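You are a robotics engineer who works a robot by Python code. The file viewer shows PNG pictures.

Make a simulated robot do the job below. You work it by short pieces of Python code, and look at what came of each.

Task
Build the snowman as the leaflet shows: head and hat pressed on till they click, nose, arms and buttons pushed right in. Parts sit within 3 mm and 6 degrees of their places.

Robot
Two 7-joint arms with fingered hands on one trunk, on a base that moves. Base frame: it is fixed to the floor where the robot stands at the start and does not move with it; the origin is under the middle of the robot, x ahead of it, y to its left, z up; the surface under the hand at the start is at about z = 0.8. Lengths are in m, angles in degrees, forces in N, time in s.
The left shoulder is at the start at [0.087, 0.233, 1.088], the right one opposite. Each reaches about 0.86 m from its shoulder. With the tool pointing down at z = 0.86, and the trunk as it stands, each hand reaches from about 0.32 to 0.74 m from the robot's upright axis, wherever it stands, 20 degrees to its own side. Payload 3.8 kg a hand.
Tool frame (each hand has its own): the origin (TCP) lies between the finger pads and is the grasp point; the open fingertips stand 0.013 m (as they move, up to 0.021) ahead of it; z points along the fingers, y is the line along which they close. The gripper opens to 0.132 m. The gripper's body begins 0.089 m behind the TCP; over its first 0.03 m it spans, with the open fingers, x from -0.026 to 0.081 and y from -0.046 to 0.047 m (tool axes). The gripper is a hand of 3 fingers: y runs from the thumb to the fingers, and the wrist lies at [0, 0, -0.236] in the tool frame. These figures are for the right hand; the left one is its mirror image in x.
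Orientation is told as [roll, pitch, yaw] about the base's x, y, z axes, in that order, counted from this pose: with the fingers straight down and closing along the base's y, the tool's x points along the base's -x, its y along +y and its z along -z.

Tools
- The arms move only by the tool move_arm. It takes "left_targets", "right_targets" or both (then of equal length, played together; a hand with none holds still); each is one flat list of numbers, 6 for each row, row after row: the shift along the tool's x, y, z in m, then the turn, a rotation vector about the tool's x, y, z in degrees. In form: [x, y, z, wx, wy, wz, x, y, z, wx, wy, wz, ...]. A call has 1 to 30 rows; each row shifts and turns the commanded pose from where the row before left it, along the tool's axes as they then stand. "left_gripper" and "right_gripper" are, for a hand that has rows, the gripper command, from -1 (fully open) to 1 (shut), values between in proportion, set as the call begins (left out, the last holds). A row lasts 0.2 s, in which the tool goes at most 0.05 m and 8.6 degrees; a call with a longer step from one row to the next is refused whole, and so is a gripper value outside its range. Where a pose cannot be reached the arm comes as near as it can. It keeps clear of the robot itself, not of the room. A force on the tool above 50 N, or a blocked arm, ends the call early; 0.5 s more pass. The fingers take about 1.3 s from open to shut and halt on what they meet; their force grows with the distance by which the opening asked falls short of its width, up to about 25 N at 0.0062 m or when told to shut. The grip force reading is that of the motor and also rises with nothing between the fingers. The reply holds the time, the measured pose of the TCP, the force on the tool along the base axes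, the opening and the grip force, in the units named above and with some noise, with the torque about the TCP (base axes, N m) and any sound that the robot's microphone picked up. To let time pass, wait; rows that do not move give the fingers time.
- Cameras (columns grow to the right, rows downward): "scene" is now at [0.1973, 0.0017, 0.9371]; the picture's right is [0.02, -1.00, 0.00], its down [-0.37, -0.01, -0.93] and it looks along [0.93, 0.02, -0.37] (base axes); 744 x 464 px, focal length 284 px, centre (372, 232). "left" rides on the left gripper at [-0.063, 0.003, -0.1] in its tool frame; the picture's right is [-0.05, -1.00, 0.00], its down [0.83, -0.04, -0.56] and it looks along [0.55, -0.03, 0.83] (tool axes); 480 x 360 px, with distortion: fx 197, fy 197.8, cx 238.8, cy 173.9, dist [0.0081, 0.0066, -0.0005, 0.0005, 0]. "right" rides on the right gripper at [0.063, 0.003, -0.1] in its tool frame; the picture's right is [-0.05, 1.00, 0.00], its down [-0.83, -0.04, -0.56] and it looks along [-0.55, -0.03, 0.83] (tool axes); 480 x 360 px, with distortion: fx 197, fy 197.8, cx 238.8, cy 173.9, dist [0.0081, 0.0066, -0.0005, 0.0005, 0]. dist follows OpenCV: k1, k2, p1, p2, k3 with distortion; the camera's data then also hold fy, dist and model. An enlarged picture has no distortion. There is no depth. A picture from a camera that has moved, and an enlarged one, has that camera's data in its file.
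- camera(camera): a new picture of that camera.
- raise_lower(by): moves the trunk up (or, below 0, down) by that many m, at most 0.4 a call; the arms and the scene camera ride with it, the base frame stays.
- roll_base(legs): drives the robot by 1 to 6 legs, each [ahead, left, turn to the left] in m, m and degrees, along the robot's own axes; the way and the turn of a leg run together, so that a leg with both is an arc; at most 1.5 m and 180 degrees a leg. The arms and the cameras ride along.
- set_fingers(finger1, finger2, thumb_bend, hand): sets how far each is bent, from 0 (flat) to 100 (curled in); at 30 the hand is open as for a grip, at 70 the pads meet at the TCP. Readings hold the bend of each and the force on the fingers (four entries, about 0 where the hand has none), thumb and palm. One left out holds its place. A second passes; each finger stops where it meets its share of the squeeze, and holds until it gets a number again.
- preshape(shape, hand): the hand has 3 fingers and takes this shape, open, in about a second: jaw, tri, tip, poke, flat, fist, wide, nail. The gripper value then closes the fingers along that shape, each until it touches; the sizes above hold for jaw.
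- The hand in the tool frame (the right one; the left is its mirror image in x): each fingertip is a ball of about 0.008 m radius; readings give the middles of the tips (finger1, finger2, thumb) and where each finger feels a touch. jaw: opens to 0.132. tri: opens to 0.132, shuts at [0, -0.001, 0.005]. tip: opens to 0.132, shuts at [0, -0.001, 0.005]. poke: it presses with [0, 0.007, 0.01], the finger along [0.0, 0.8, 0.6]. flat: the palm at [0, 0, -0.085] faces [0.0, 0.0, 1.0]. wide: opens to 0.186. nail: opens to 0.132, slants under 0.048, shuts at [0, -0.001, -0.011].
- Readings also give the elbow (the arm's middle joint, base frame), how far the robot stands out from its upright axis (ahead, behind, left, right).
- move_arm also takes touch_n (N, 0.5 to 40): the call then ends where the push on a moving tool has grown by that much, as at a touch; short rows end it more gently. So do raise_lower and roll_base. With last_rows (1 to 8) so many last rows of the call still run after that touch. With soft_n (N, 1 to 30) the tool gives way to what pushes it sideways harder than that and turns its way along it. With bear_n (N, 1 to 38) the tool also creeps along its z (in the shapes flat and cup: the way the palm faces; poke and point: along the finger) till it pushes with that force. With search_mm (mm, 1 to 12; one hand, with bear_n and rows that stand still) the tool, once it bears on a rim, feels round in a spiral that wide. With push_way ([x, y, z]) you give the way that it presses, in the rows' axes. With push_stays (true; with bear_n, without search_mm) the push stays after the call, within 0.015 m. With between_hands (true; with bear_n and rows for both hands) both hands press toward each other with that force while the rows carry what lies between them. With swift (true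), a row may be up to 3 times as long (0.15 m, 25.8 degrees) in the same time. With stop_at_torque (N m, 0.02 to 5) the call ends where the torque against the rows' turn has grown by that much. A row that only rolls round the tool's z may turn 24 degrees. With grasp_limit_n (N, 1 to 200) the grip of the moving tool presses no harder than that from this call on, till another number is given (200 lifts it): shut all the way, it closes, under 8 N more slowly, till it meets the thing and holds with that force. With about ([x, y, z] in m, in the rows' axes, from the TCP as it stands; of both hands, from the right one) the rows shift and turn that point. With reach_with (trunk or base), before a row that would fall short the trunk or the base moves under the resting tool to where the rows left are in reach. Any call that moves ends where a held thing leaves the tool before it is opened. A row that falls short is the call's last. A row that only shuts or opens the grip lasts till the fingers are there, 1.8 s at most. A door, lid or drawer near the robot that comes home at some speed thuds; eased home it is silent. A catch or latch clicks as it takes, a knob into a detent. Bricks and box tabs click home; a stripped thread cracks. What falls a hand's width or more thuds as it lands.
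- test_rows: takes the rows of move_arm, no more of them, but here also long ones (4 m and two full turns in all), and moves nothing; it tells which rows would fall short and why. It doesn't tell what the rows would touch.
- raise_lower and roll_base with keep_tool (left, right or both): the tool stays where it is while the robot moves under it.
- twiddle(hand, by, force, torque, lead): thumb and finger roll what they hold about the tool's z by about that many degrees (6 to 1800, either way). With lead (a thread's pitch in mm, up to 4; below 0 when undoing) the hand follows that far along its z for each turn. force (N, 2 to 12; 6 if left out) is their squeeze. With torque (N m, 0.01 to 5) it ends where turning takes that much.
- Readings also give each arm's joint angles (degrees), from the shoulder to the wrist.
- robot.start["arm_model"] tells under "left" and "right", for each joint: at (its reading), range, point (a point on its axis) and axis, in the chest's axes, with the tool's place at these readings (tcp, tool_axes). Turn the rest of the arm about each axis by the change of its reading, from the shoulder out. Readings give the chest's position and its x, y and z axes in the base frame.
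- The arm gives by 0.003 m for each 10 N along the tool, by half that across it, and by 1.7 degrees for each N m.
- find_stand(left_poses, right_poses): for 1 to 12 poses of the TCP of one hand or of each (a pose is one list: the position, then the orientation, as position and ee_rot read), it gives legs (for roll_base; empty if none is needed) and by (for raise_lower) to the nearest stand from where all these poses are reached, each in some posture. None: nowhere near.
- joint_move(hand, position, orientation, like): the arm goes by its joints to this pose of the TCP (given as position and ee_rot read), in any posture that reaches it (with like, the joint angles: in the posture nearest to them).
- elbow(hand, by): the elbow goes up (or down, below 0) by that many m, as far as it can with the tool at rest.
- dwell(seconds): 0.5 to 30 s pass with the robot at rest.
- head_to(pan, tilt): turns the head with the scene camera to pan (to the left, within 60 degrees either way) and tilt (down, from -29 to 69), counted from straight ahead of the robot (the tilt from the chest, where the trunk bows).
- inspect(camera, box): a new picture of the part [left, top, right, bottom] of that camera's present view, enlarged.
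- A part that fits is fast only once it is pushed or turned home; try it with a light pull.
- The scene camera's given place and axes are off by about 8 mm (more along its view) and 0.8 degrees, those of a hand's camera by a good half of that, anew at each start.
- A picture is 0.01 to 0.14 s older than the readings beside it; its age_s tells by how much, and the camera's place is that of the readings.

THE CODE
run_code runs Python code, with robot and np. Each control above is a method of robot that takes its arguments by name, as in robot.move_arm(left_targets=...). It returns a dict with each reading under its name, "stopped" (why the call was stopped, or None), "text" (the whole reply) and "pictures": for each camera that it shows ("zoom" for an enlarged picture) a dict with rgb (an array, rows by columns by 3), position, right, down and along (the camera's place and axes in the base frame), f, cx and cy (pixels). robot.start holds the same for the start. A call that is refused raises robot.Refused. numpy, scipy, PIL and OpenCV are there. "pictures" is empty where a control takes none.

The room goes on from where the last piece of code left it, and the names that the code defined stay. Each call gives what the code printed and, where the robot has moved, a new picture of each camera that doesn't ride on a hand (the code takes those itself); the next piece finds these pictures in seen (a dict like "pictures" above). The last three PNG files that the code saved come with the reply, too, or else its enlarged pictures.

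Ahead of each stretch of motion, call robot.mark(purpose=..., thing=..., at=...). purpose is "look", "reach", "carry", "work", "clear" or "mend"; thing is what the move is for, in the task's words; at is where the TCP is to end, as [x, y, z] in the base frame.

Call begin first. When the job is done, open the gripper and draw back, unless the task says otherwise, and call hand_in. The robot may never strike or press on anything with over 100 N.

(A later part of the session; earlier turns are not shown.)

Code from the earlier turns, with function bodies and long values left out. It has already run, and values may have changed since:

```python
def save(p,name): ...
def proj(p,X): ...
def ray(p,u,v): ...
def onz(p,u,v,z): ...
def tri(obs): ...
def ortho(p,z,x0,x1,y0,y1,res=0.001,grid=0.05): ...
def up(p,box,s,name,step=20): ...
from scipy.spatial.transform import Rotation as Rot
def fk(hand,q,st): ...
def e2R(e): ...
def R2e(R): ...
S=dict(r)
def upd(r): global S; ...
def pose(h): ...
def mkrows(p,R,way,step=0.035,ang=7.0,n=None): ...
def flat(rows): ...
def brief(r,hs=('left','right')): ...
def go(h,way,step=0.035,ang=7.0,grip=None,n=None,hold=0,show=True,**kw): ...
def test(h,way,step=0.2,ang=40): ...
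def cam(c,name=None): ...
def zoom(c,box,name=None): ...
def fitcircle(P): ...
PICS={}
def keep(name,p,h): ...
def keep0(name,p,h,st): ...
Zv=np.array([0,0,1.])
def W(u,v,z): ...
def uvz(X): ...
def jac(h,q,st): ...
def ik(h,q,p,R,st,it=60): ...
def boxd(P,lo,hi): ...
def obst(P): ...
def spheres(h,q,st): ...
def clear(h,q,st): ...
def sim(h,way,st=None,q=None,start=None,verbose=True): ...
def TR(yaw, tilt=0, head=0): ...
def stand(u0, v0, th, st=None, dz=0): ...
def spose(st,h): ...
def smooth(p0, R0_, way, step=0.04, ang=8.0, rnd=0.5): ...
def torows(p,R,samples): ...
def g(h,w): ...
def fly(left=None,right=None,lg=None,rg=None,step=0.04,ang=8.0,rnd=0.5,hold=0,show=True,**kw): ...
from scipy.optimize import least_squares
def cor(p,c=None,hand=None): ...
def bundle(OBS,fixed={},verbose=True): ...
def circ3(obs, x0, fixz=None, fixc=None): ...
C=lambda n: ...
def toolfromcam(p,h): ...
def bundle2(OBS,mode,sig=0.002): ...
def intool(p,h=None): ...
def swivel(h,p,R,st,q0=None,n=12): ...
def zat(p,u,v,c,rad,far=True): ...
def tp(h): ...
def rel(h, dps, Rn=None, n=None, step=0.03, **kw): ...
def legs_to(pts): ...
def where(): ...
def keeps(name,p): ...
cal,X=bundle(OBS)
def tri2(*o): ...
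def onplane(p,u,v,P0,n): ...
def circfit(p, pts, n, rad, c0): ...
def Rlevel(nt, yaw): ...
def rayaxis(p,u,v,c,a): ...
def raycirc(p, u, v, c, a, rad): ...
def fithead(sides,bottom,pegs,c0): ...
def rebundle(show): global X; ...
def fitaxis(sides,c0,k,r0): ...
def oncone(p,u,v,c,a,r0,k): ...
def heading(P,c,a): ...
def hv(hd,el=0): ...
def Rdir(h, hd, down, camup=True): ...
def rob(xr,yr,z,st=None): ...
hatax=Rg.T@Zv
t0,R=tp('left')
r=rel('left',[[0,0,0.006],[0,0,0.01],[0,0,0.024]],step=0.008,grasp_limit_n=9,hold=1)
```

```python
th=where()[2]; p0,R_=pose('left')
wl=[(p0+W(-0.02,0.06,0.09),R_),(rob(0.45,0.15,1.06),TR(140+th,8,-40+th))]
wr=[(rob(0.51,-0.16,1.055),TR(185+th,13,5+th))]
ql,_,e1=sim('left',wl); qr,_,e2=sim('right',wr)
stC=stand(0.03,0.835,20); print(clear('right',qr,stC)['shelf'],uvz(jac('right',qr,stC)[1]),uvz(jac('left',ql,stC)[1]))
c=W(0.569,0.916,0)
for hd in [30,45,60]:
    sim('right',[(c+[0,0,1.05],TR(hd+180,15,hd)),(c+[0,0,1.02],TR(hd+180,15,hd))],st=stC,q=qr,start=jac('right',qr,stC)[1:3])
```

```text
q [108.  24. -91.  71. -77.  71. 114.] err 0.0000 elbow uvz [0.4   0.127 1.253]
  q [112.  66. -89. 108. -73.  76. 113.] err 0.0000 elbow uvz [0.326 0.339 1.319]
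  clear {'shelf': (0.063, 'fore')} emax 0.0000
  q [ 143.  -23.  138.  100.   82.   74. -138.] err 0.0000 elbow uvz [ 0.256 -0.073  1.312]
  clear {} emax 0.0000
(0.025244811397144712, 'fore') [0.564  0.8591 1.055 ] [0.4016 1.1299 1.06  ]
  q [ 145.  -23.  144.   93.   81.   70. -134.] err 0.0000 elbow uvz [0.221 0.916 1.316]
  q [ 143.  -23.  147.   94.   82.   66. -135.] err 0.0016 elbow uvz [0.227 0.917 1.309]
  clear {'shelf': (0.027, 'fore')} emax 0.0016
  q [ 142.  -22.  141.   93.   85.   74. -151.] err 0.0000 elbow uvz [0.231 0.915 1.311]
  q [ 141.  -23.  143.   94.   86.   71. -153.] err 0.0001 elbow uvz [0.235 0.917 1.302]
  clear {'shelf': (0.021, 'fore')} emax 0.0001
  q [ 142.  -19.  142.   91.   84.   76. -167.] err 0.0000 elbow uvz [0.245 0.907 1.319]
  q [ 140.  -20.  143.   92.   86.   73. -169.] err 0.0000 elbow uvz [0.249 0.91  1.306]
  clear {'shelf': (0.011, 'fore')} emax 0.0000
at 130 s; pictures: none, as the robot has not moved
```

```python
robot.mark(purpose='carry',thing='hat and nose',at=list(c+[0,0,1.022]))
r=fly(left=wl,right=[(pose('right')[0]+[0,0,0.01],pose('right')[1])]+wr,step=0.035)
if not r['stopped']:
    r=upd(robot.roll_base(legs=legs_to([(0.015,0.55,-2.8),(0.015,0.825,21)]))); brief(r); print(where())
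    keep('PL23',cam('left','a.png'),'left'); keeps('SQ',zoom('scene',[280,150,500,287],'z1.png'))
```

```text
t 132.5 stopped: None
left [0.4751, 0.1605, 1.0623] [0.1, 8.3, 149.3] F [-0.1, -0.1, -0.4] T [0.0, 0.01, -0.05] w 0.0035 gf 9.7 q [112.6, 66.6, -90.0, 108.3, -72.3, 74.9, 113.0] elb [0.244, 0.4022, 1.3236]
right [0.5835, -0.137, 1.0548] [0.0, 12.7, -165.8] F [-0.6, -0.7, 0.1] T [0.0, -0.01, -0.01] w 0.0414 gf 24.8 q [141.6, -23.6, 136.4, 99.4, 82.3, 75.1, -137.6] elb [0.2662, -0.0154, 1.3063]
extra {'left_touch': [[-0.0066, 0.0049, 0.0064], [0.0072, 0.0052, 0.0048], [0.0004, -0.0037, 0.0058]], 'right_touch': [[0.0087, 0.0248, 0.0041], [-0.0087, 0.023, 0.0051], [0.0016, -0.0226, 0.0027]], "left joints allow a turn about the tool's z of": [280.0, -60.0], "right joints allow a turn about the tool's z of": [310.0, -30.0], 'stops so far': 1}
t 141.3 stopped: None
left [0.1426, 1.1797, 1.0619] [0.1, 8.2, 172.8] F [-0.2, -0.3, 0.0] T [-0.02, 0.0, 0.0] w 0.0035 gf 8.9 q [112.6, 66.5, -90.0, 108.3, -72.3, 75.0, 113.0] elb [-0.1607, 1.3091, 1.3215]
right [0.3617, 0.9513, 1.0543] [-0.2, 13.0, -142.4] F [-0.3, 0.1, -0.2] T [-0.03, 0.02, -0.02] w 0.0414 gf 24.4 q [141.6, -23.4, 136.5, 99.6, 82.6, 75.2, -137.9] elb [0.0227, 0.9332, 1.3083]
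extra {'left_touch': [[-0.0064, 0.0049, 0.0058], [0.0077, 0.0051, 0.0046], [-0.0001, -0.0042, 0.006]], 'right_touch': [[0.0098, 0.024, 0.0044], [-0.0088, 0.023, 0.0051], [0.0011, -0.0232, 0.003]], 'stops so far': 1}
[ 0.0163  0.8265 20.4   ]
at 141 s; pictures: scene, a.png, z1.png
```

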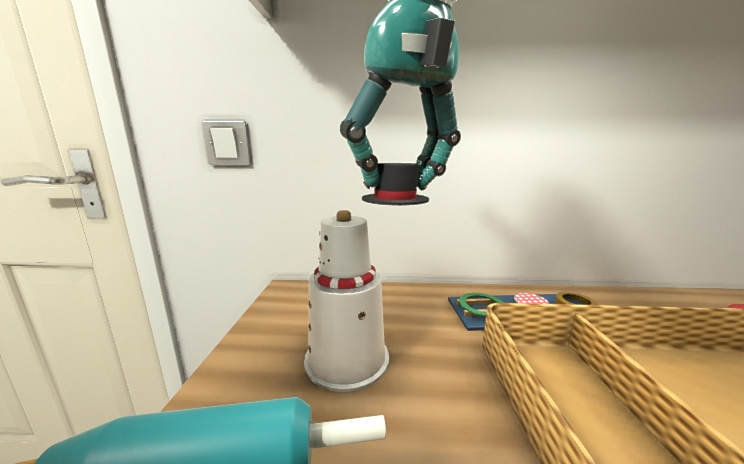

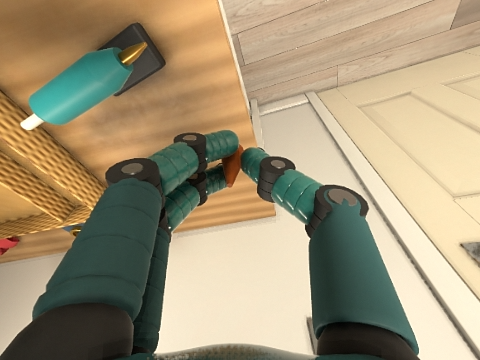

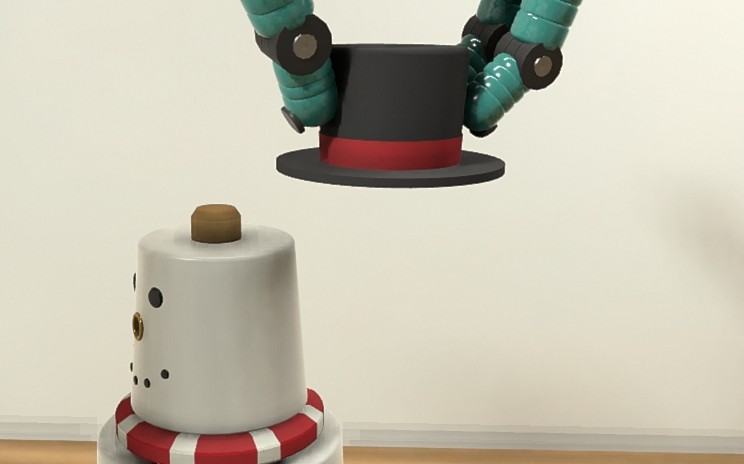

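```python
def Rpeg(h,dt,dirw,roll=0):
    # tool orientation taking the tool-frame peg direction dt to dirw, camera on top (plus roll about the peg)
    dt=np.array(dt,float)/np.linalg.norm(dt); dirw=np.array(dirw,float)/np.linalg.norm(dirw)
    ut=np.array([1. if h=='right' else -1.,0,0]); ut=ut-(ut@dt)*dt; ut/=np.linalg.norm(ut)
    uw=Zv-(Zv@dirw)*dirw; uw/=np.linalg.norm(uw); uw=Rot.from_rotvec(dirw*np.radians(roll)).as_matrix()@uw
    return np.array([dirw,uw,np.cross(dirw,uw)]).T@np.array([dt,ut,np.cross(dt,ut)])
print('peg seen',proj(C('SQ'),X['hp2']),proj(C('SQ'),X['n2']))
hatbot=np.array([-0.0040,0.0,0.0262])  # underside centre of the hat in the tool frame
tR_,RR_=tp('right'); print('hat bottom predicted',proj(C('SQ'),tR_+RR_@hatbot),'axis',uvz(RR_@hatax))
Rhat=Rlevel(hatax,218); preH=X['hp2']+[0,0,0.006]-Rhat@hatbot
wr=[(preH+W(-0.002,-0.015,0.012),Rhat),(preH,Rhat)]
sim('right',wr); print(test('right',wr))
dn=np.array([-0.139,-0.096,0.985]); Fn=123.5
Rno=Rpeg('left',dn,hv(Fn+180,-2)); preN=X['n2']+hv(Fn)*0.075
wl=[(preN+hv(Fn)*0.04+[0,0,0.03],Rot.from_rotvec(Rot.from_matrix(Rno@pose('left')[1].T).as_rotvec()*0.6).as_matrix()@pose('left')[1]),(preN,Rno)]
sim('left',wl+[(X['n2']+hv(Fn)*0.014,Rno)]); print(test('left',wl+[(X['n2']+hv(Fn)*0.014,Rno)]))
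```

```text
peg seen [[215.5289 207.229 ]] [[137.5199 326.0064]]
hat bottom predicted [[388.5432 167.2762]] axis [0.0357 0.0144 0.9993]
  q [ 141.  -22.  138.   93.   84.   75. -145.] err 0.0000 elbow uvz [0.222 0.908 1.307]
  q [ 140.  -23.  139.   90.   85.   73. -143.] err 0.0000 elbow uvz [0.223 0.91  1.301]
  clear {'shelf': (0.025, 'fore')} emax 0.0000
every row is in reach
right fingertips at the last pose, as now bent (base frame): [[0.394, 1.003, 1.042], [0.377, 0.986, 1.037], [0.342, 1.031, 1.04]]
  q [ 88.  51. -84.  73. -26.  60. 144.] err 0.0000 elbow uvz [0.174 1.3   1.195]
  q [ 64.  54. -72.  96.  -1.  16. 160.] err 0.0000 elbow uvz [0.113 1.327 1.097]
  q [ 69.  45. -74.  90.  -1.  12. 161.] err 0.0000 elbow uvz [0.156 1.295 1.09 ]
  clear {'gun': (0.033, 'palm')} emax 0.0000
every row is in reach
left fingertips at the last pose, as now bent (base frame): [[0.342, 1.049, 0.983], [0.34, 1.052, 0.959], [0.33, 1.037, 0.971]]
at 141 s; pictures: scene
```

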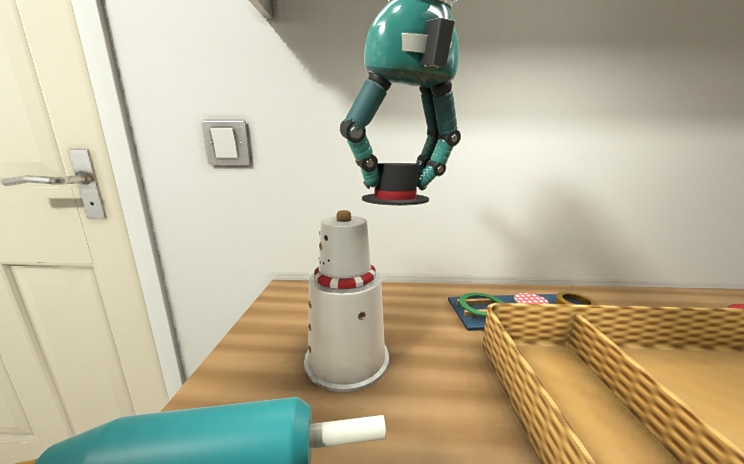

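```python
robot.mark(purpose='carry',thing='hat',at=list(preH))
dl=pose('right')[0]-tR_
r=fly(left=wl,right=[(p+dl,R) for p,R in wr],step=0.03)
print(tp('right')[0],preH)
keep('PL24',cam('left','a.png'),'left'); keeps('SR',zoom('scene',[240,170,390,264],'z1.png')); keep('PR24',cam('right','b.png'),'right');
```

```text
t 146.0 stopped: None
left [0.2881, 1.0894, 0.9704] [3.4, -80.2, -42.1] F [0.1, 0.2, 0.1] T [-0.01, 0.0, 0.02] w 0.0031 gf 9.4 q [66.0, 54.8, -74.7, 95.9, 7.0, 16.2, 153.4] elb [-0.1624, 1.3223, 1.1047]
right [0.3645, 1.0126, 1.0419] [-0.2, 15.0, -130.2] F [0.0, 0.0, 0.5] T [0.0, -0.02, -0.03] w 0.0414 gf 25.1 q [139.2, -23.8, 137.9, 90.5, 85.8, 74.0, -142.2] elb [0.0293, 0.9376, 1.2973]
extra {'left_touch': [[-0.0059, 0.0047, 0.0062], [0.0075, 0.0062, 0.0068], [0.0003, -0.0037, 0.0062]], 'right_touch': [[0.0089, 0.0235, 0.0039], [-0.0093, 0.0232, 0.0043], [0.0009, -0.0224, 0.0032]], "left joints allow a turn about the tool's z of": [360.0, -70.0], "right joints allow a turn about the tool's z of": [310.0, -30.0], 'stops so far': 1}
[0.3637 1.012  1.0433] [0.3643 1.0121 1.0436]
at 146 s; pictures: scene, a.png, z1.png, b.png
```

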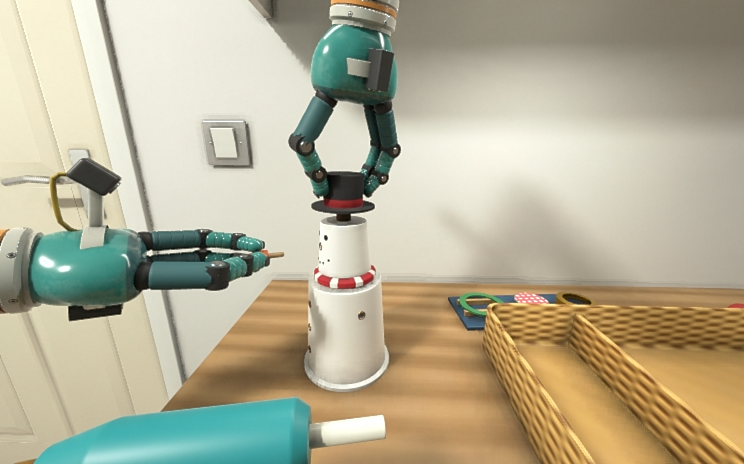

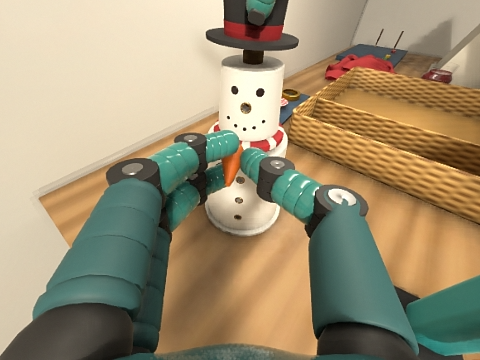

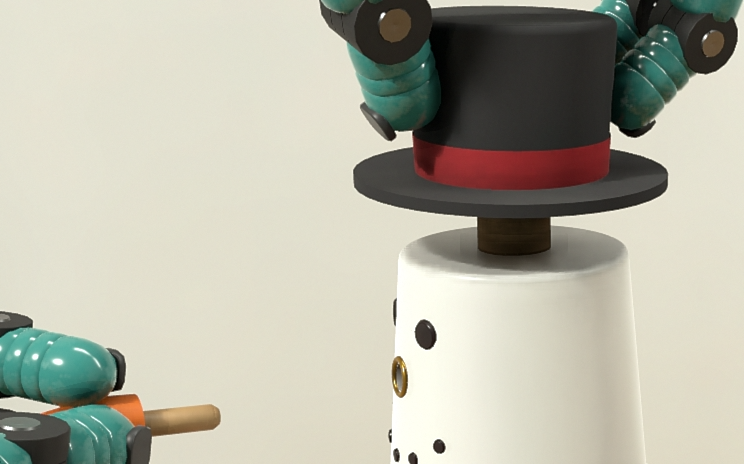

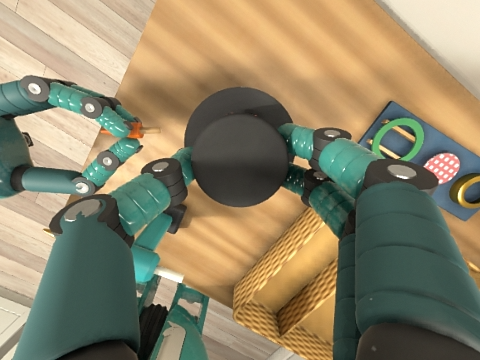

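```python
keep('ZAP',zoom('left',[195,15,315,105],'z1.png'),'left')
hp=X['hp2']
print('scene brim',[np.round(rayaxis(C('SR'),u,v,hp,Zv),4) for u,v in [(353.5,180),(668,180)]],'peg',[np.round(rayaxis(C('SR'),u,v,hp,Zv),4) for u,v in [(478,235),(551,235)]],'crown top',[np.round(rayaxis(C('SR'),u,v,hp,Zv),4) for u,v in [(617,25),(610,160),(414,160)]])
up(PICS['ZAP'],[0,0,480,360],2,'a.png',40)
```

```text
scene brim [array([-0.0377,  0.007 ]), array([0.0378, 0.0058])] peg [array([-0.0087, -0.0079]), array([ 0.0091, -0.0083])] crown top [array([0.0255, 0.0426]), array([0.0237, 0.0104]), array([-0.0234,  0.0111])]
at 146 s; pictures: z1.png, a.png
```

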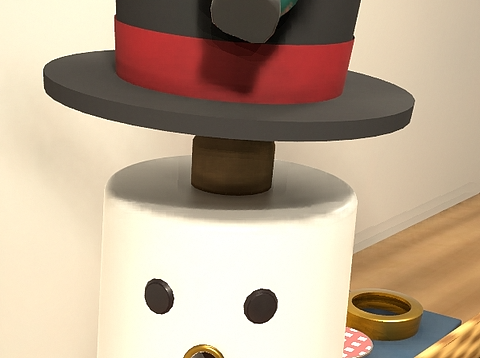

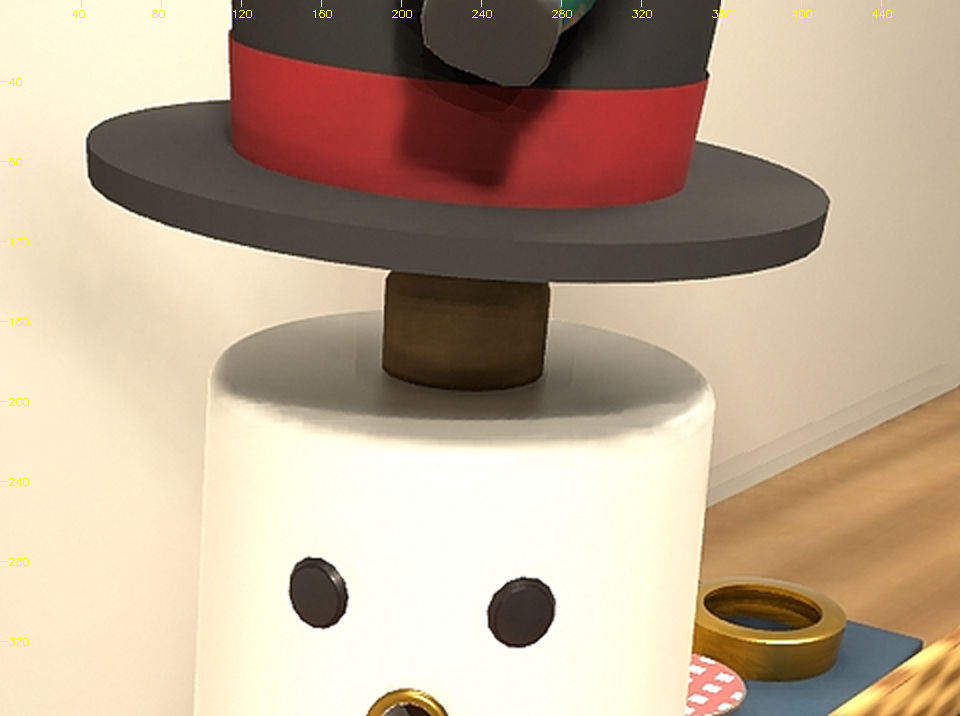

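```python
print('left brim',[np.round(rayaxis(C('ZAP'),u,v,hp,Zv),4) for u,v in [(43.5,76),(414.5,104)]],'peg',[np.round(rayaxis(C('ZAP'),u,v,hp,Zv),4) for u,v in [(192,165),(273.5,168)]],'band',[np.round(rayaxis(C('ZAP'),u,v,hp,Zv),4) for u,v in [(115,30),(352,48),(116,65),(343,88)]])
def brimfit(obs,c0):
    def res(x):
        a=np.array([x[3],x[4],1]); a/=np.linalg.norm(a)
        return np.array([raycirc(C(n),u,v,x[:3],a,0.0378) for n,pts in obs for u,v in pts])*1000
    s=least_squares(res,np.r_[c0,0,0],x_scale=[.001]*3+[.01]*2,diff_step=1e-4); return s.x,np.round(s.fun,2)
for o in ([('ZAP',[(60,102),(120,122),(200,136),(280,141),(350,138),(400,130)])],[('SR',[(370,200),(430,213),(510,218),(590,213),(650,200)])]):
    print(circfit(C(o[0][0]),o[0][1],Zv,0.0378,hp+[0,0,0.006]))
print(hp)
```

```text
left brim [array([-0.0401,  0.0082]), array([0.0361, 0.007 ])] peg [array([-0.0089, -0.0078]), array([ 0.0091, -0.0074])] band [array([-0.0255,  0.0157]), array([0.022 , 0.0149]), array([-0.0254,  0.01  ]), array([0.0214, 0.0083])]
(array([0.3619, 1.0178, 1.018 ]), np.float64(0.63459294885225))
(array([0.3732, 1.0156, 1.0143]), np.float64(0.6476355448128899))
[0.3662 1.0144 1.0113]
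at 146 s; pictures: none, as the robot has not moved
```

```python
robot.mark(purpose='work',thing='hat',at=list(preH+[0,0,-0.018]))
t0=tp('right')[0]
r=rel('right',[W(-0.0019,-0.0006,-0.003),[0,0,-0.014]],step=0.0025,touch_n=5)
print(uvz(tp('right')[0]-t0))
keep('ZAQ',zoom('left',[195,15,315,105],'z1.png'),'left'); keeps('SS',zoom('scene',[280,170,410,251],'z2.png'));
```

```text
t 147.9 stopped: None
right [0.3624, 1.0103, 1.027] [-0.3, 15.0, -130.2] F [-1.0, 2.1, 1.6] T [0.02, 0.03, 0.01] w 0.0418 gf 25.1 q [139.1, -23.5, 141.0, 91.4, 85.9, 70.9, -143.1] elb [0.0286, 0.9371, 1.2991]
extra {'left_touch': [[-0.0057, 0.0056, 0.0064], [0.0065, 0.006, 0.0061], [0.0002, -0.0036, 0.0063]], 'right_touch': [[0.0084, 0.0241, 0.004], [-0.009, 0.0217, 0.0052], [0.0004, -0.0229, 0.0041]], "right joints allow a turn about the tool's z of": [310.0, -30.0], 'heard': 'snap', 'stops so far': 1}
[-0.0002 -0.0008 -0.0154]
at 148 s; pictures: scene, z1.png, z2.png
```

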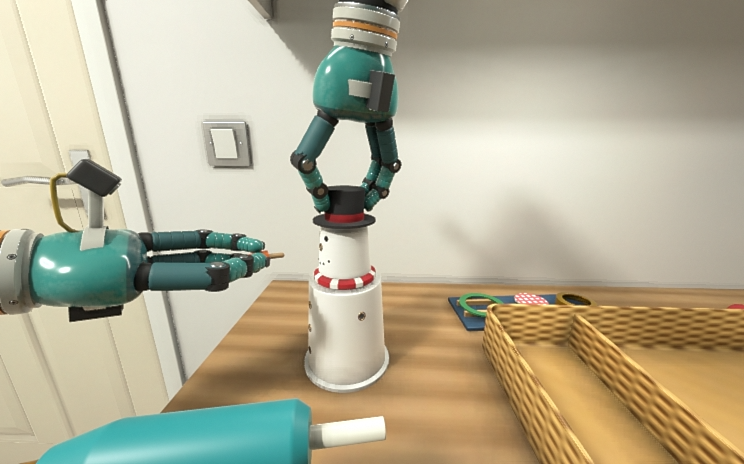

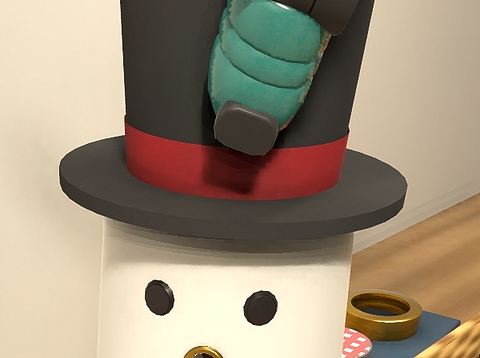

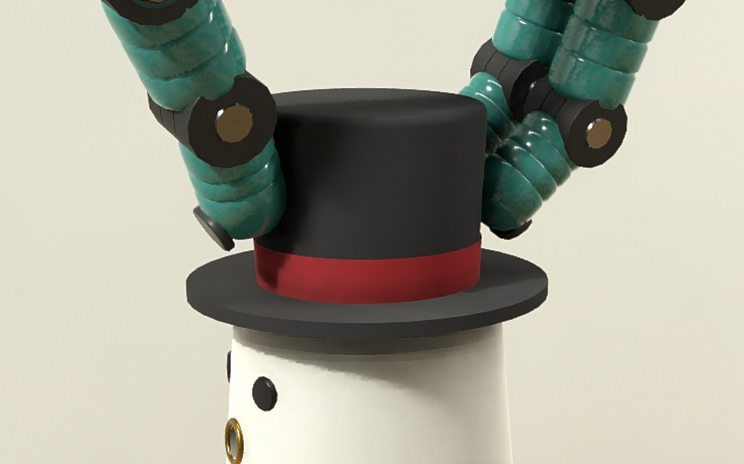

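```python
t0=tp('right')[0]
r=rel('right',[W(0,0.0006,-0.0065)],step=0.0017,touch_n=16,hold=3)
print(uvz(tp('right')[0]-t0))
keep('ZAR',zoom('right',[90,95,190,170],'z1.png'),'right'); keeps('ST',zoom('scene',[230,215,354,292],'z2.png')); keep('ZAS',zoom('left',[195,85,305,195],'z3.png'),'left');
```

```text
t 149.5 stopped: None
right [0.3612, 1.0119, 1.0258] [-0.2, 15.4, -130.2] F [-2.1, -0.1, 13.5] T [0.09, 0.1, 0.03] w 0.0419 gf 25.3 q [138.8, -23.6, 141.0, 91.3, 86.2, 70.7, -143.2] elb [0.0278, 0.9337, 1.2975]
extra {'left_mean force': [-0.28, 0.43, -0.1], 'left_touch': [[-0.0061, 0.0051, 0.0051], [0.0065, 0.0063, 0.0065], [-0.0005, -0.0037, 0.0061]], 'right_mean force': [-2.45, 0.28, 13.75], 'right_touch': [[0.0088, 0.0238, 0.0036], [-0.0087, 0.0213, 0.0036], [0.0013, -0.023, 0.0025]], "right joints allow a turn about the tool's z of": [310.0, -30.0], 'stops so far': 1}
[ 0.     -0.0002 -0.0019]
at 150 s; pictures: scene, z1.png, z2.png, z3.png
```

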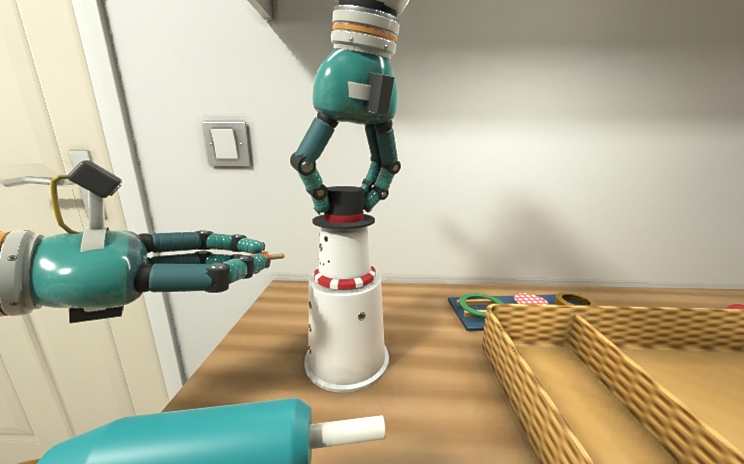

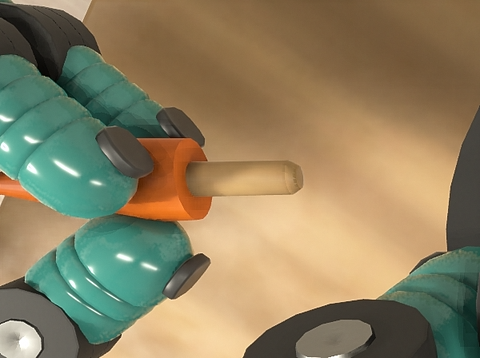

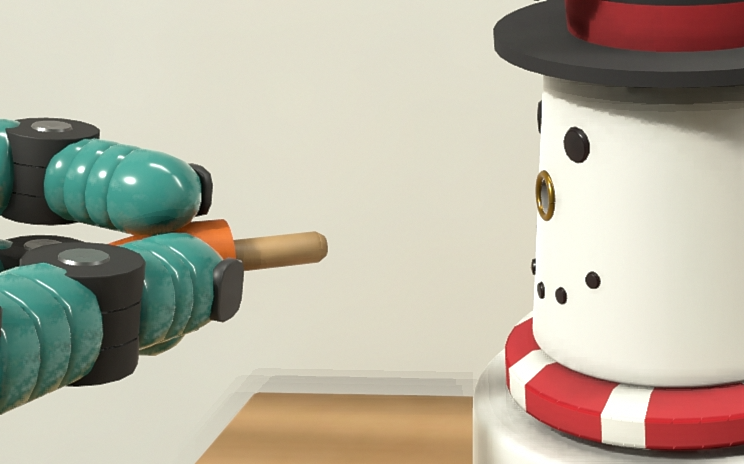

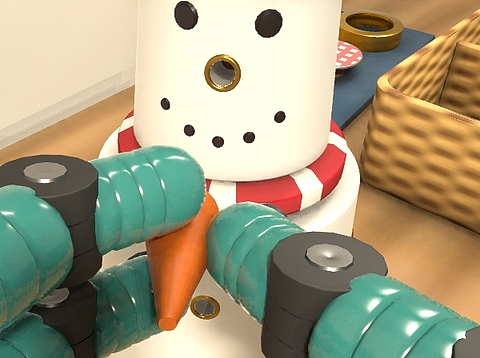

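```python
def line3(obs):
    # direction of a 3D line from its image lines (two points each)
    N=[np.cross(ray(C(n),*a),ray(C(n),*b)) for n,a,b in obs]; N=[x/np.linalg.norm(x) for x in N]
    d=np.linalg.svd(np.array(N))[2][-1]; return d
def hdel(d): q=uvz(d); return np.round([np.degrees(np.arctan2(q[1],q[0]))%360,np.degrees(np.arcsin(q[2]/np.linalg.norm(q)))],1)
tip,res=tri([(C('ST'),325,245.5),(C('ZAR'),299,177)]); print('tip',uvz(tip),res)
root,res=tri([(C('ST'),234,253.5),(C('ZAR'),192,179)]); print('root',uvz(root),res,np.linalg.norm(tip-root),hdel(tip-root))
hole,res=tri([(C('ST'),544.5,195),(C('ZAS'),222.5,72.5)]); print('hole',uvz(hole),res,uvz(X['n2']))
tl,Rl=toolfromcam(PICS['ZAS'],'left'); print('tip in tool',Rl.T@(tip-tl),'dir',Rl.T@(tip-root)/np.linalg.norm(tip-root))
print('in left cam: tip',proj(C('ZAS'),tip),'root',proj(C('ZAS'),root),'nose point',proj(C('ZAS'),root-(tip-root)/np.linalg.norm(tip-root)*0.036))
print('peg dia',35/C('ZAR')['f']*((root-C('ZAR')['position'])@C('ZAR')['along']),'hole dia',27/C('ZAS')['f']*((hole-C('ZAS')['position'])@C('ZAS')['along']))
keep('ZAT',zoom('left',[226,90,266,130],'z1.png'),'left'); print(hdel(hole-C('ZAS')['position']))
```

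```text
tip [0.5321 0.9801 0.9682] [0.0001 0.0001]
root [0.5221 0.994  0.9704] [0.0007 0.0007] 0.017244879050376187 [305.7  -7.5]
hole [0.5537 0.9425 0.9717] [0.0004 0.0004] [0.5512 0.9421 0.9724]
tip in tool [-0.0021  0.0017  0.0352] dir [-0.0429 -0.0611  0.9972]
in left cam: tip [[195.0488 172.3187]] root [[189.4676 209.2598]] nose point [[173.0114 318.1811]]
peg dia 0.006066620092649092 hole dia 0.007355742267889178
[306.5 -25.2]
at 150 s; pictures: z1.png
```

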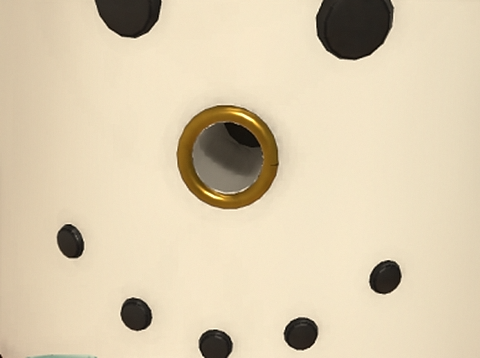

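```python
def align(h,tip,d,tip_new,d_new):
    # new commanded pose that takes the held peg (tip,d) to (tip_new,d_new)
    p,R=pose(h); t,_=tp(h); ax=np.cross(d/np.linalg.norm(d),d_new/np.linalg.norm(d_new)); s=np.linalg.norm(ax)
    Q=Rot.from_rotvec(ax/s*np.arcsin(s)).as_matrix() if s>1e-9 else np.eye(3)
    return p+(tip_new+Q@(t-tip)-t),Q@R
dn_w=(tip-root)/np.linalg.norm(tip-root); dgo=hv(304,-2.5)
holeN=0.5*(hole+X['n2'])
p1,R1=align('left',tip,hv(305.7,-7),holeN-dgo*0.006,dgo)
q,w,e=sim('left',[(p1,R1)])
robot.mark(purpose='carry',thing='nose',at=list(p1))
r=fly(left=[(p1,R1)],step=0.012,ang=2.5,hold=2)
keep('ZAU',zoom('right',[110,90,230,180],'z1.png'),'right'); keeps('SU',zoom('scene',[250,210,374,287],'z2.png')); keep('ZAV',zoom('left',[195,95,305,195],'z3.png'),'left');
```

```text
q [ 64.  48. -72.  90.   7.  19. 151.] err 0.0000 elbow uvz [0.134 1.304 1.079]
  clear {'gun': (0.029, 'wrist')} emax 0.0000
t 151.4 stopped: None
left [0.3127, 1.063, 0.9723] [4.0, -84.5, -44.4] F [0.4, 0.5, 0.5] T [-0.02, 0.01, 0.02] w 0.0031 gf 9.0 q [64.1, 47.4, -71.8, 89.8, 7.4, 18.9, 150.4] elb [-0.1385, 1.3039, 1.0771]
extra {'left_mean force': [0.09, -0.12, 0.1], 'left_touch': [[-0.0058, 0.0043, 0.0056], [0.0073, 0.0061, 0.0064], [-0.0005, -0.0024, 0.0062]], 'right_mean force': [-2.21, 0.05, 12.0], 'right_touch': [[0.0086, 0.0233, 0.0033], [-0.0088, 0.0223, 0.0044], [0.0012, -0.0233, 0.004]], "left joints allow a turn about the tool's z of": [360.0, -60.0], 'stops so far': 1}
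at 151 s; pictures: scene, z1.png, z2.png, z3.png
```

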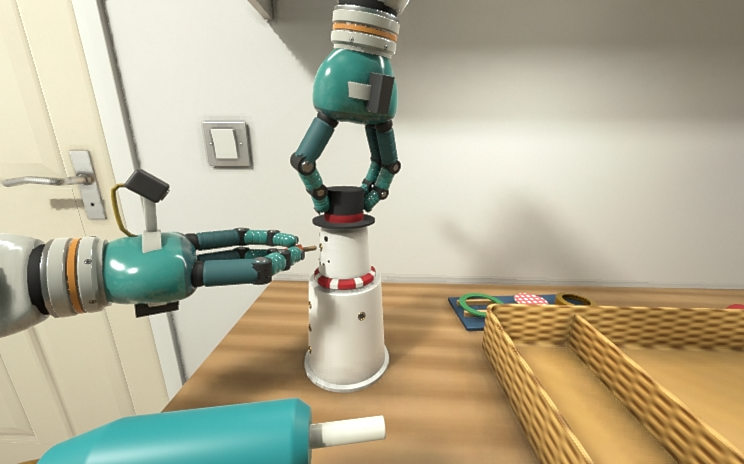

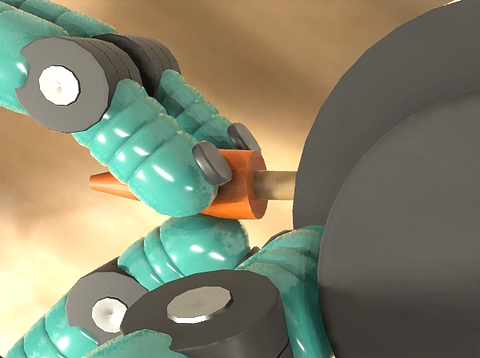

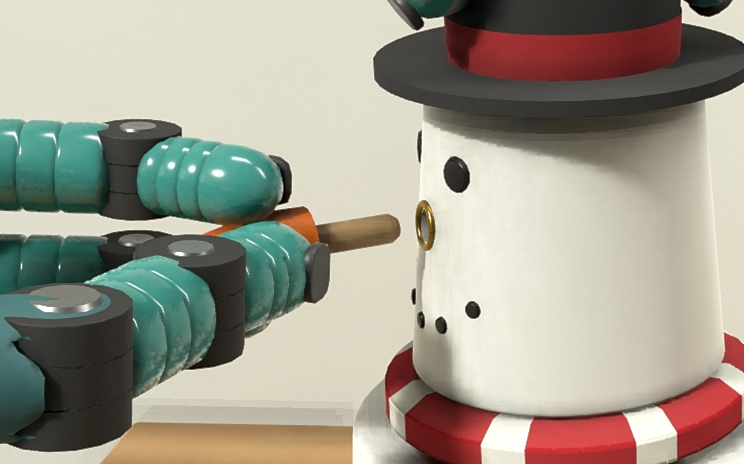

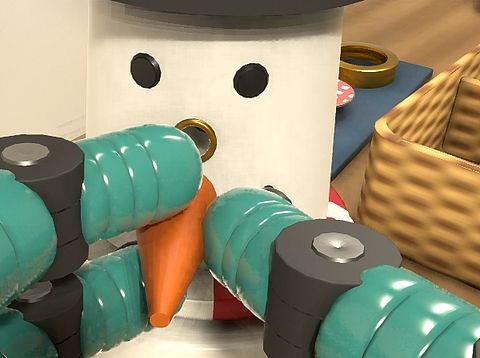

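```python
hole2,res=tri([(C('SU'),425,224.5),(C('ZAV'),195.5,140.5)]); print('hole',uvz(hole2),res)
root2,res=tri([(C('SU'),317,239),(C('ZAU'),258,185.5)]); print('root',uvz(root2),res)
d2=line3([('SU',(317,239),(398,227)),('ZAU',(92,181),(294,185.5))]); d2*=np.sign(d2@dgo); print(hdel(d2))
tip2=root2+d2*0.0172; print('tip',uvz(tip2),proj(C('SU'),tip2),proj(C('ZAV'),tip2))
s=(hole2-tip2)@d2; meet=tip2+s*d2; print('gap',s,'miss side,up',(meet-hole2)@hv(34),(meet-hole2)[2],proj(C('ZAV'),meet),proj(C('SU'),meet))
up(PICS['ZAV'],[130,100,270,240],6,'a.png',10)
```

```text
hole [0.5537 0.9427 0.9711] [0.0002 0.0002]
root [0.5411 0.9616 0.9727] [0.0007 0.0007]
[303.4  -1.7]
tip [0.5505 0.9472 0.9722] [[398.0783 225.7192]] [[194.2995 147.8414]]
gap 0.005603587070458141 miss side,up -0.00014873795843261726 0.0008444013712346488 [[196.2582 135.8461]] [[424.8166 221.7687]]
at 151 s; pictures: a.png
```

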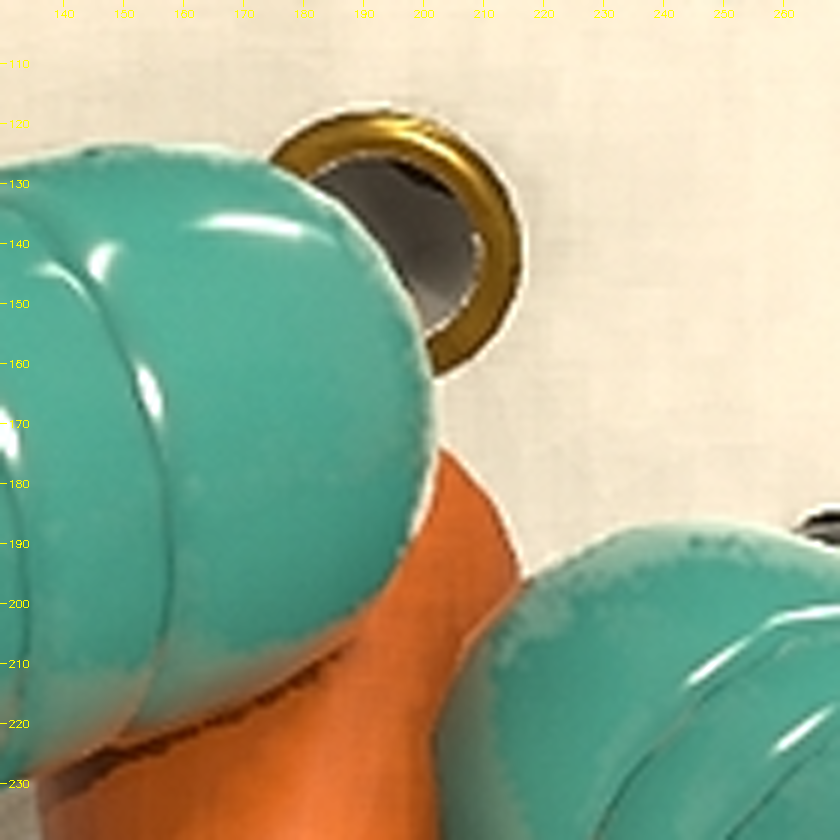

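```python
robot.mark(purpose='work',thing='nose',at=list(pose('left')[0]+dgo*0.023))
t0=tp('left')[0]
r=rel('left',[dgo*0.003+[0,0,-0.0007],dgo*0.009],step=0.0015,touch_n=2.5,hold=2)
d=tp('left')[0]-t0; print(d@dgo,d@hv(34),d[2])
keeps('SV',zoom('scene',[250,210,374,287],'z2.png')); keep('ZAW',zoom('left',[195,95,305,195],'z3.png'),'left');
```

```text
t 153.8 stopped: None
left [0.3212, 1.0545, 0.9719] [4.2, -84.3, -44.6] F [-0.6, 0.2, -0.4] T [0.04, 0.05, -0.01] w 0.0031 gf 8.8 q [64.8, 45.7, -72.1, 88.7, 7.5, 18.2, 150.3] elb [-0.131, 1.2975, 1.0777]
extra {'left_mean force': [-0.71, -0.34, -0.47], 'left_touch': [[-0.0052, 0.0046, 0.0068], [0.0068, 0.0057, 0.0057], [0.0001, -0.0029, 0.0057]], 'right_mean force': [-2.07, 0.45, 11.42], 'right_touch': [[0.0093, 0.0226, 0.0033], [-0.0096, 0.0213, 0.0034], [0.0019, -0.0235, 0.0036]], "left joints allow a turn about the tool's z of": [360.0, -60.0], 'stops so far': 1}
0.012402163138897913 -0.0003332995694049646 7.05891250049051e-05
at 154 s; pictures: scene, z2.png, z3.png
```

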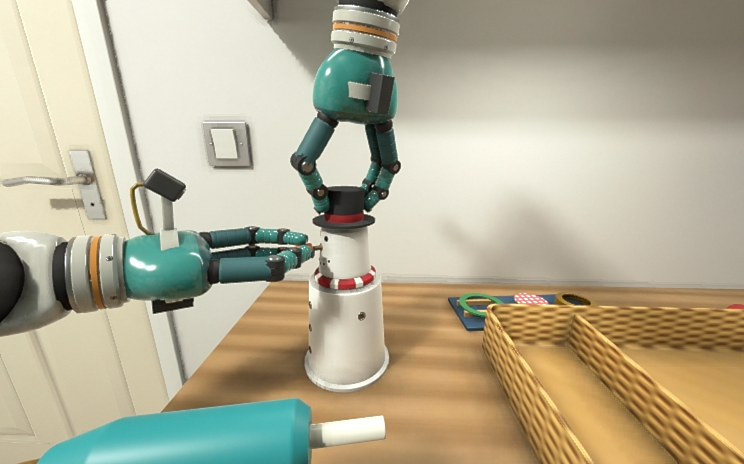

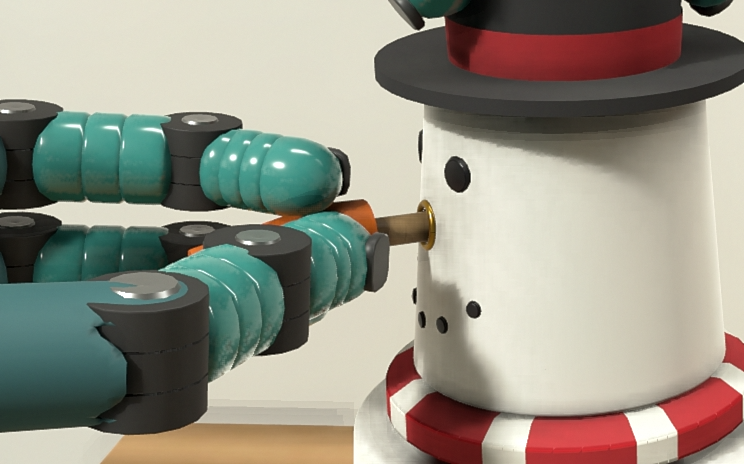

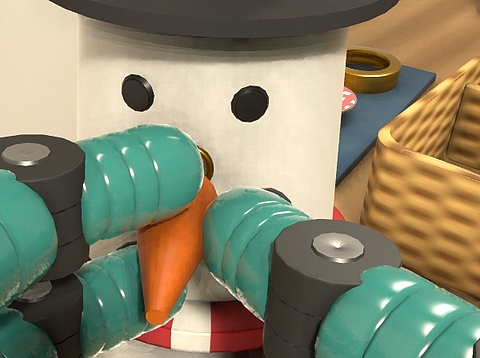

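```python
t0=tp('left')[0]
r=rel('left',[dgo*0.014],step=0.0015,touch_n=8,hold=3)
d=tp('left')[0]-t0; print(d@dgo,d@hv(34),d[2], np.array(r.get('left_mean force',r['left_ft_force']))@dgo)
keeps('SW',zoom('scene',[250,210,374,287],'z2.png')); keep('ZAX',zoom('left',[195,95,305,195],'z3.png'),'left');
```

```text
t 156.6 stopped: None
left [0.3297, 1.0465, 0.9718] [4.4, -84.4, -44.8] F [-4.9, 4.4, 1.1] T [0.02, 0.02, -0.01] w 0.0031 gf 8.7 q [65.6, 43.9, -72.4, 87.4, 7.6, 17.5, 150.2] elb [-0.1202, 1.2947, 1.0775]
extra {'left_mean force': [-4.7, 3.8, 1.13], 'left_touch': [[-0.006, 0.0046, 0.0058], [0.0078, 0.0059, 0.0063], [0.0011, -0.0031, 0.0055]], 'right_mean force': [0.35, -0.49, 10.86], 'right_touch': [[0.01, 0.0247, 0.004], [-0.0086, 0.0218, 0.0042], [0.0003, -0.0238, 0.0032]], "left joints allow a turn about the tool's z of": [360.0, -60.0], 'stops so far': 1}
0.01204715234660322 -0.0005192909986313924 -3.183466707035176e-05 -6.064158500990554
at 157 s; pictures: scene, z2.png, z3.png
```

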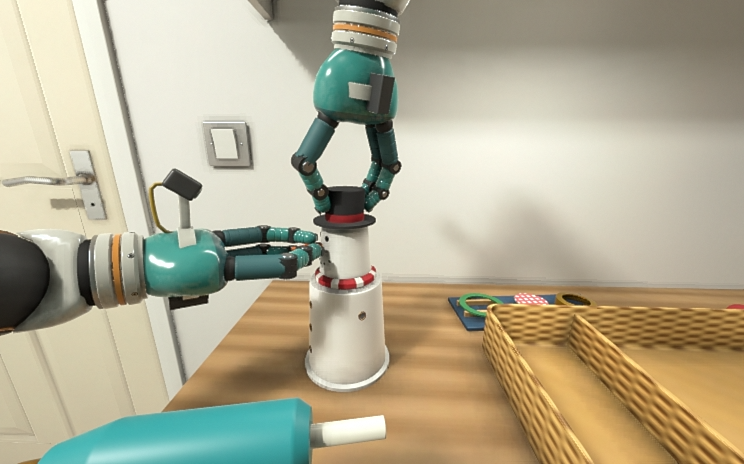

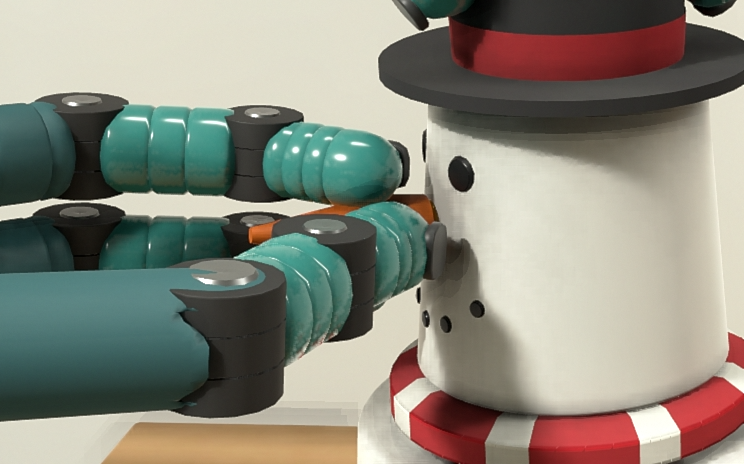

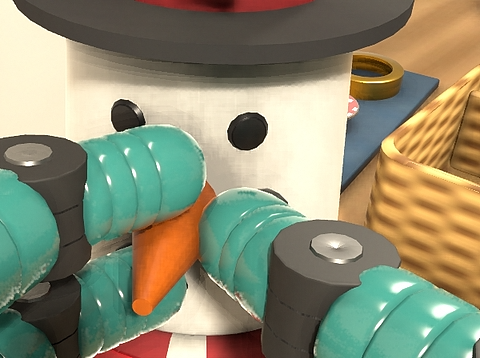

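```python
t0=tp('left')[0]
def fax(r,h,d): return round(float(np.array(r.get(h+'_mean force',r[h+'_ft_force']))@d),2)
r=rel('left',[dgo*0.0016],step=0.0008,touch_n=6,hold=3,show=False); print('push',(tp('left')[0]-t0)@dgo,fax(r,'left',dgo),r.get('heard'))
keeps('SX',zoom('scene',[270,215,374,280],'z1.png'))
r=rel('left',[-dgo*0.0045],step=0.0015,hold=3,show=False); print('unload',(tp('left')[0]-t0)@dgo,fax(r,'left',dgo),r.get('heard'))
keeps('SY',zoom('scene',[270,215,374,280],'z2.png'))
r=rel('left',[-dgo*0.001],step=0.0005,hold=3,show=False,touch_n=2); print('pull',(tp('left')[0]-t0)@dgo,fax(r,'left',dgo),r.get('heard'))
keeps('SZ',zoom('scene',[270,215,374,280],'z3.png'));
```

```text
push 0.0009428597449510799 -5.79 None
unload -0.0006512294550571688 0.97 None
pull -0.0007886535962698398 1.49 None
at 161 s; pictures: scene, z1.png, z2.png, z3.png
```

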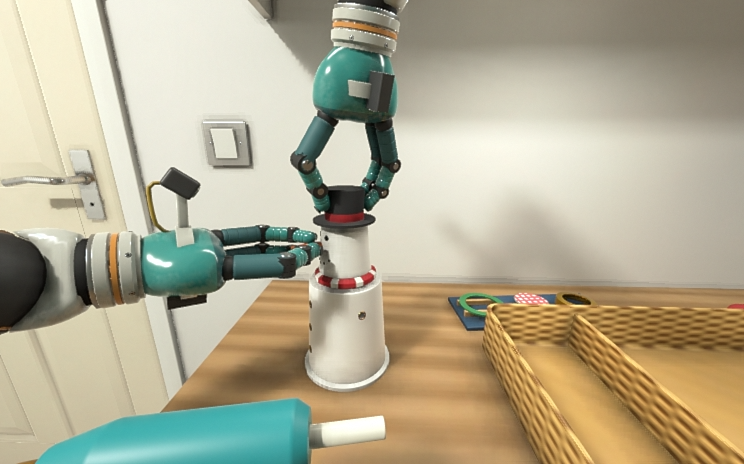

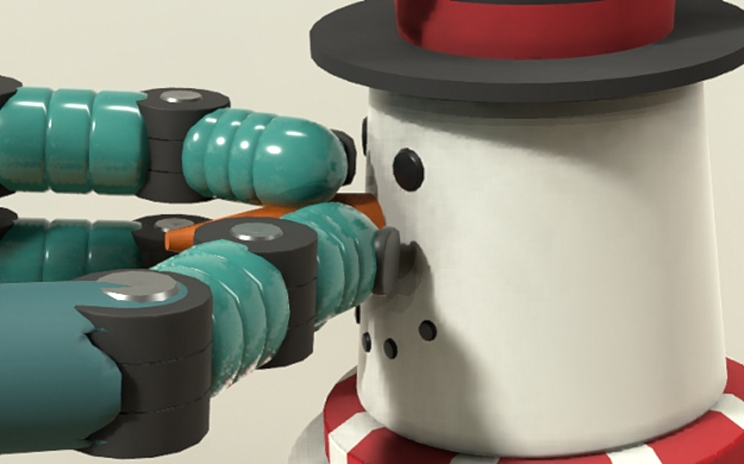

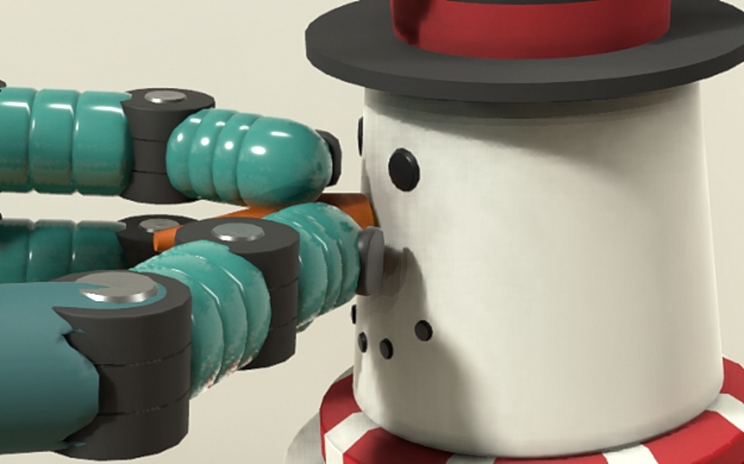

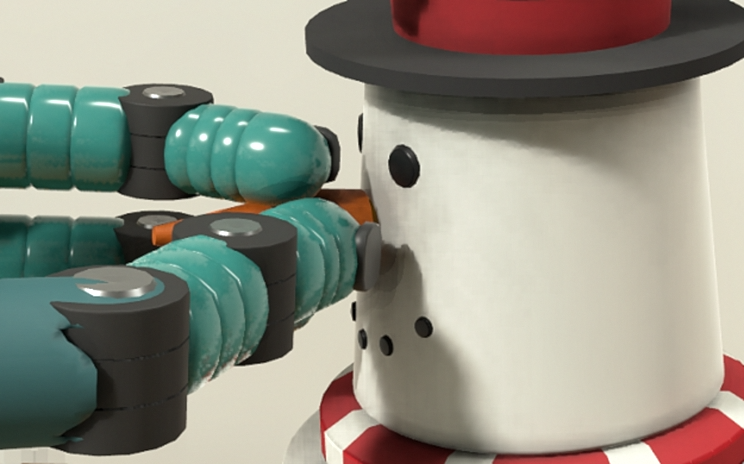

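```python
r=rel('left',[-dgo*0.0015],step=0.0005,hold=3,show=False,touch_n=3); print('pull',(tp('left')[0]-t0)@dgo,fax(r,'left',dgo),r.get('heard'),r['left_touch'],r.get('right_mean force'))
keeps('SZ2',zoom('scene',[270,215,374,280],'z3.png')); keep('ZAY',zoom('left',[195,95,305,195],'z1.png'),'left');
```

```text
pull -0.0018710430635395362 0.04 None [[-0.0061, 0.0046, 0.0051], [0.0065, 0.0071, 0.0062], [0.001, -0.002, 0.0062]] [-1.67, -0.28, 1.19]
at 162 s; pictures: scene, z3.png, z1.png
```

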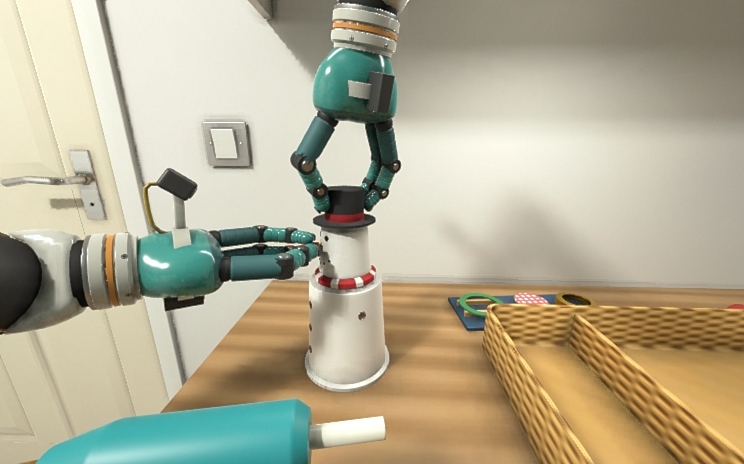

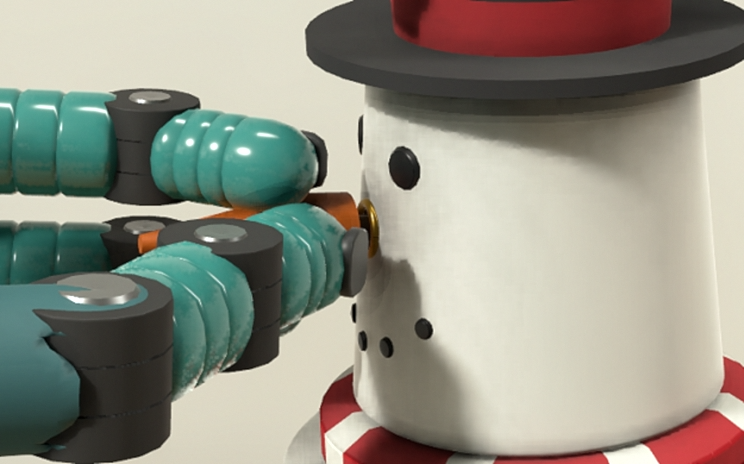

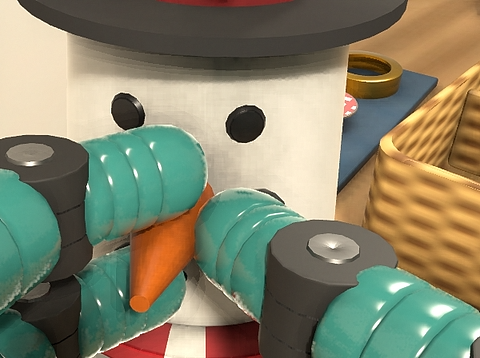

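```python
keep('ZAZ',zoom('right',[120,100,220,175],'z1.png'),'right'); keeps('SZ3',zoom('scene',[270,215,374,280]))
print(S['right_position'],S['left_position'],tp('right')[0])
```

```text
[0.3624, 1.0122, 1.0269] [0.3277, 1.047, 0.9722] [0.3635 1.0125 1.0263]
at 162 s; pictures: z1.png
```

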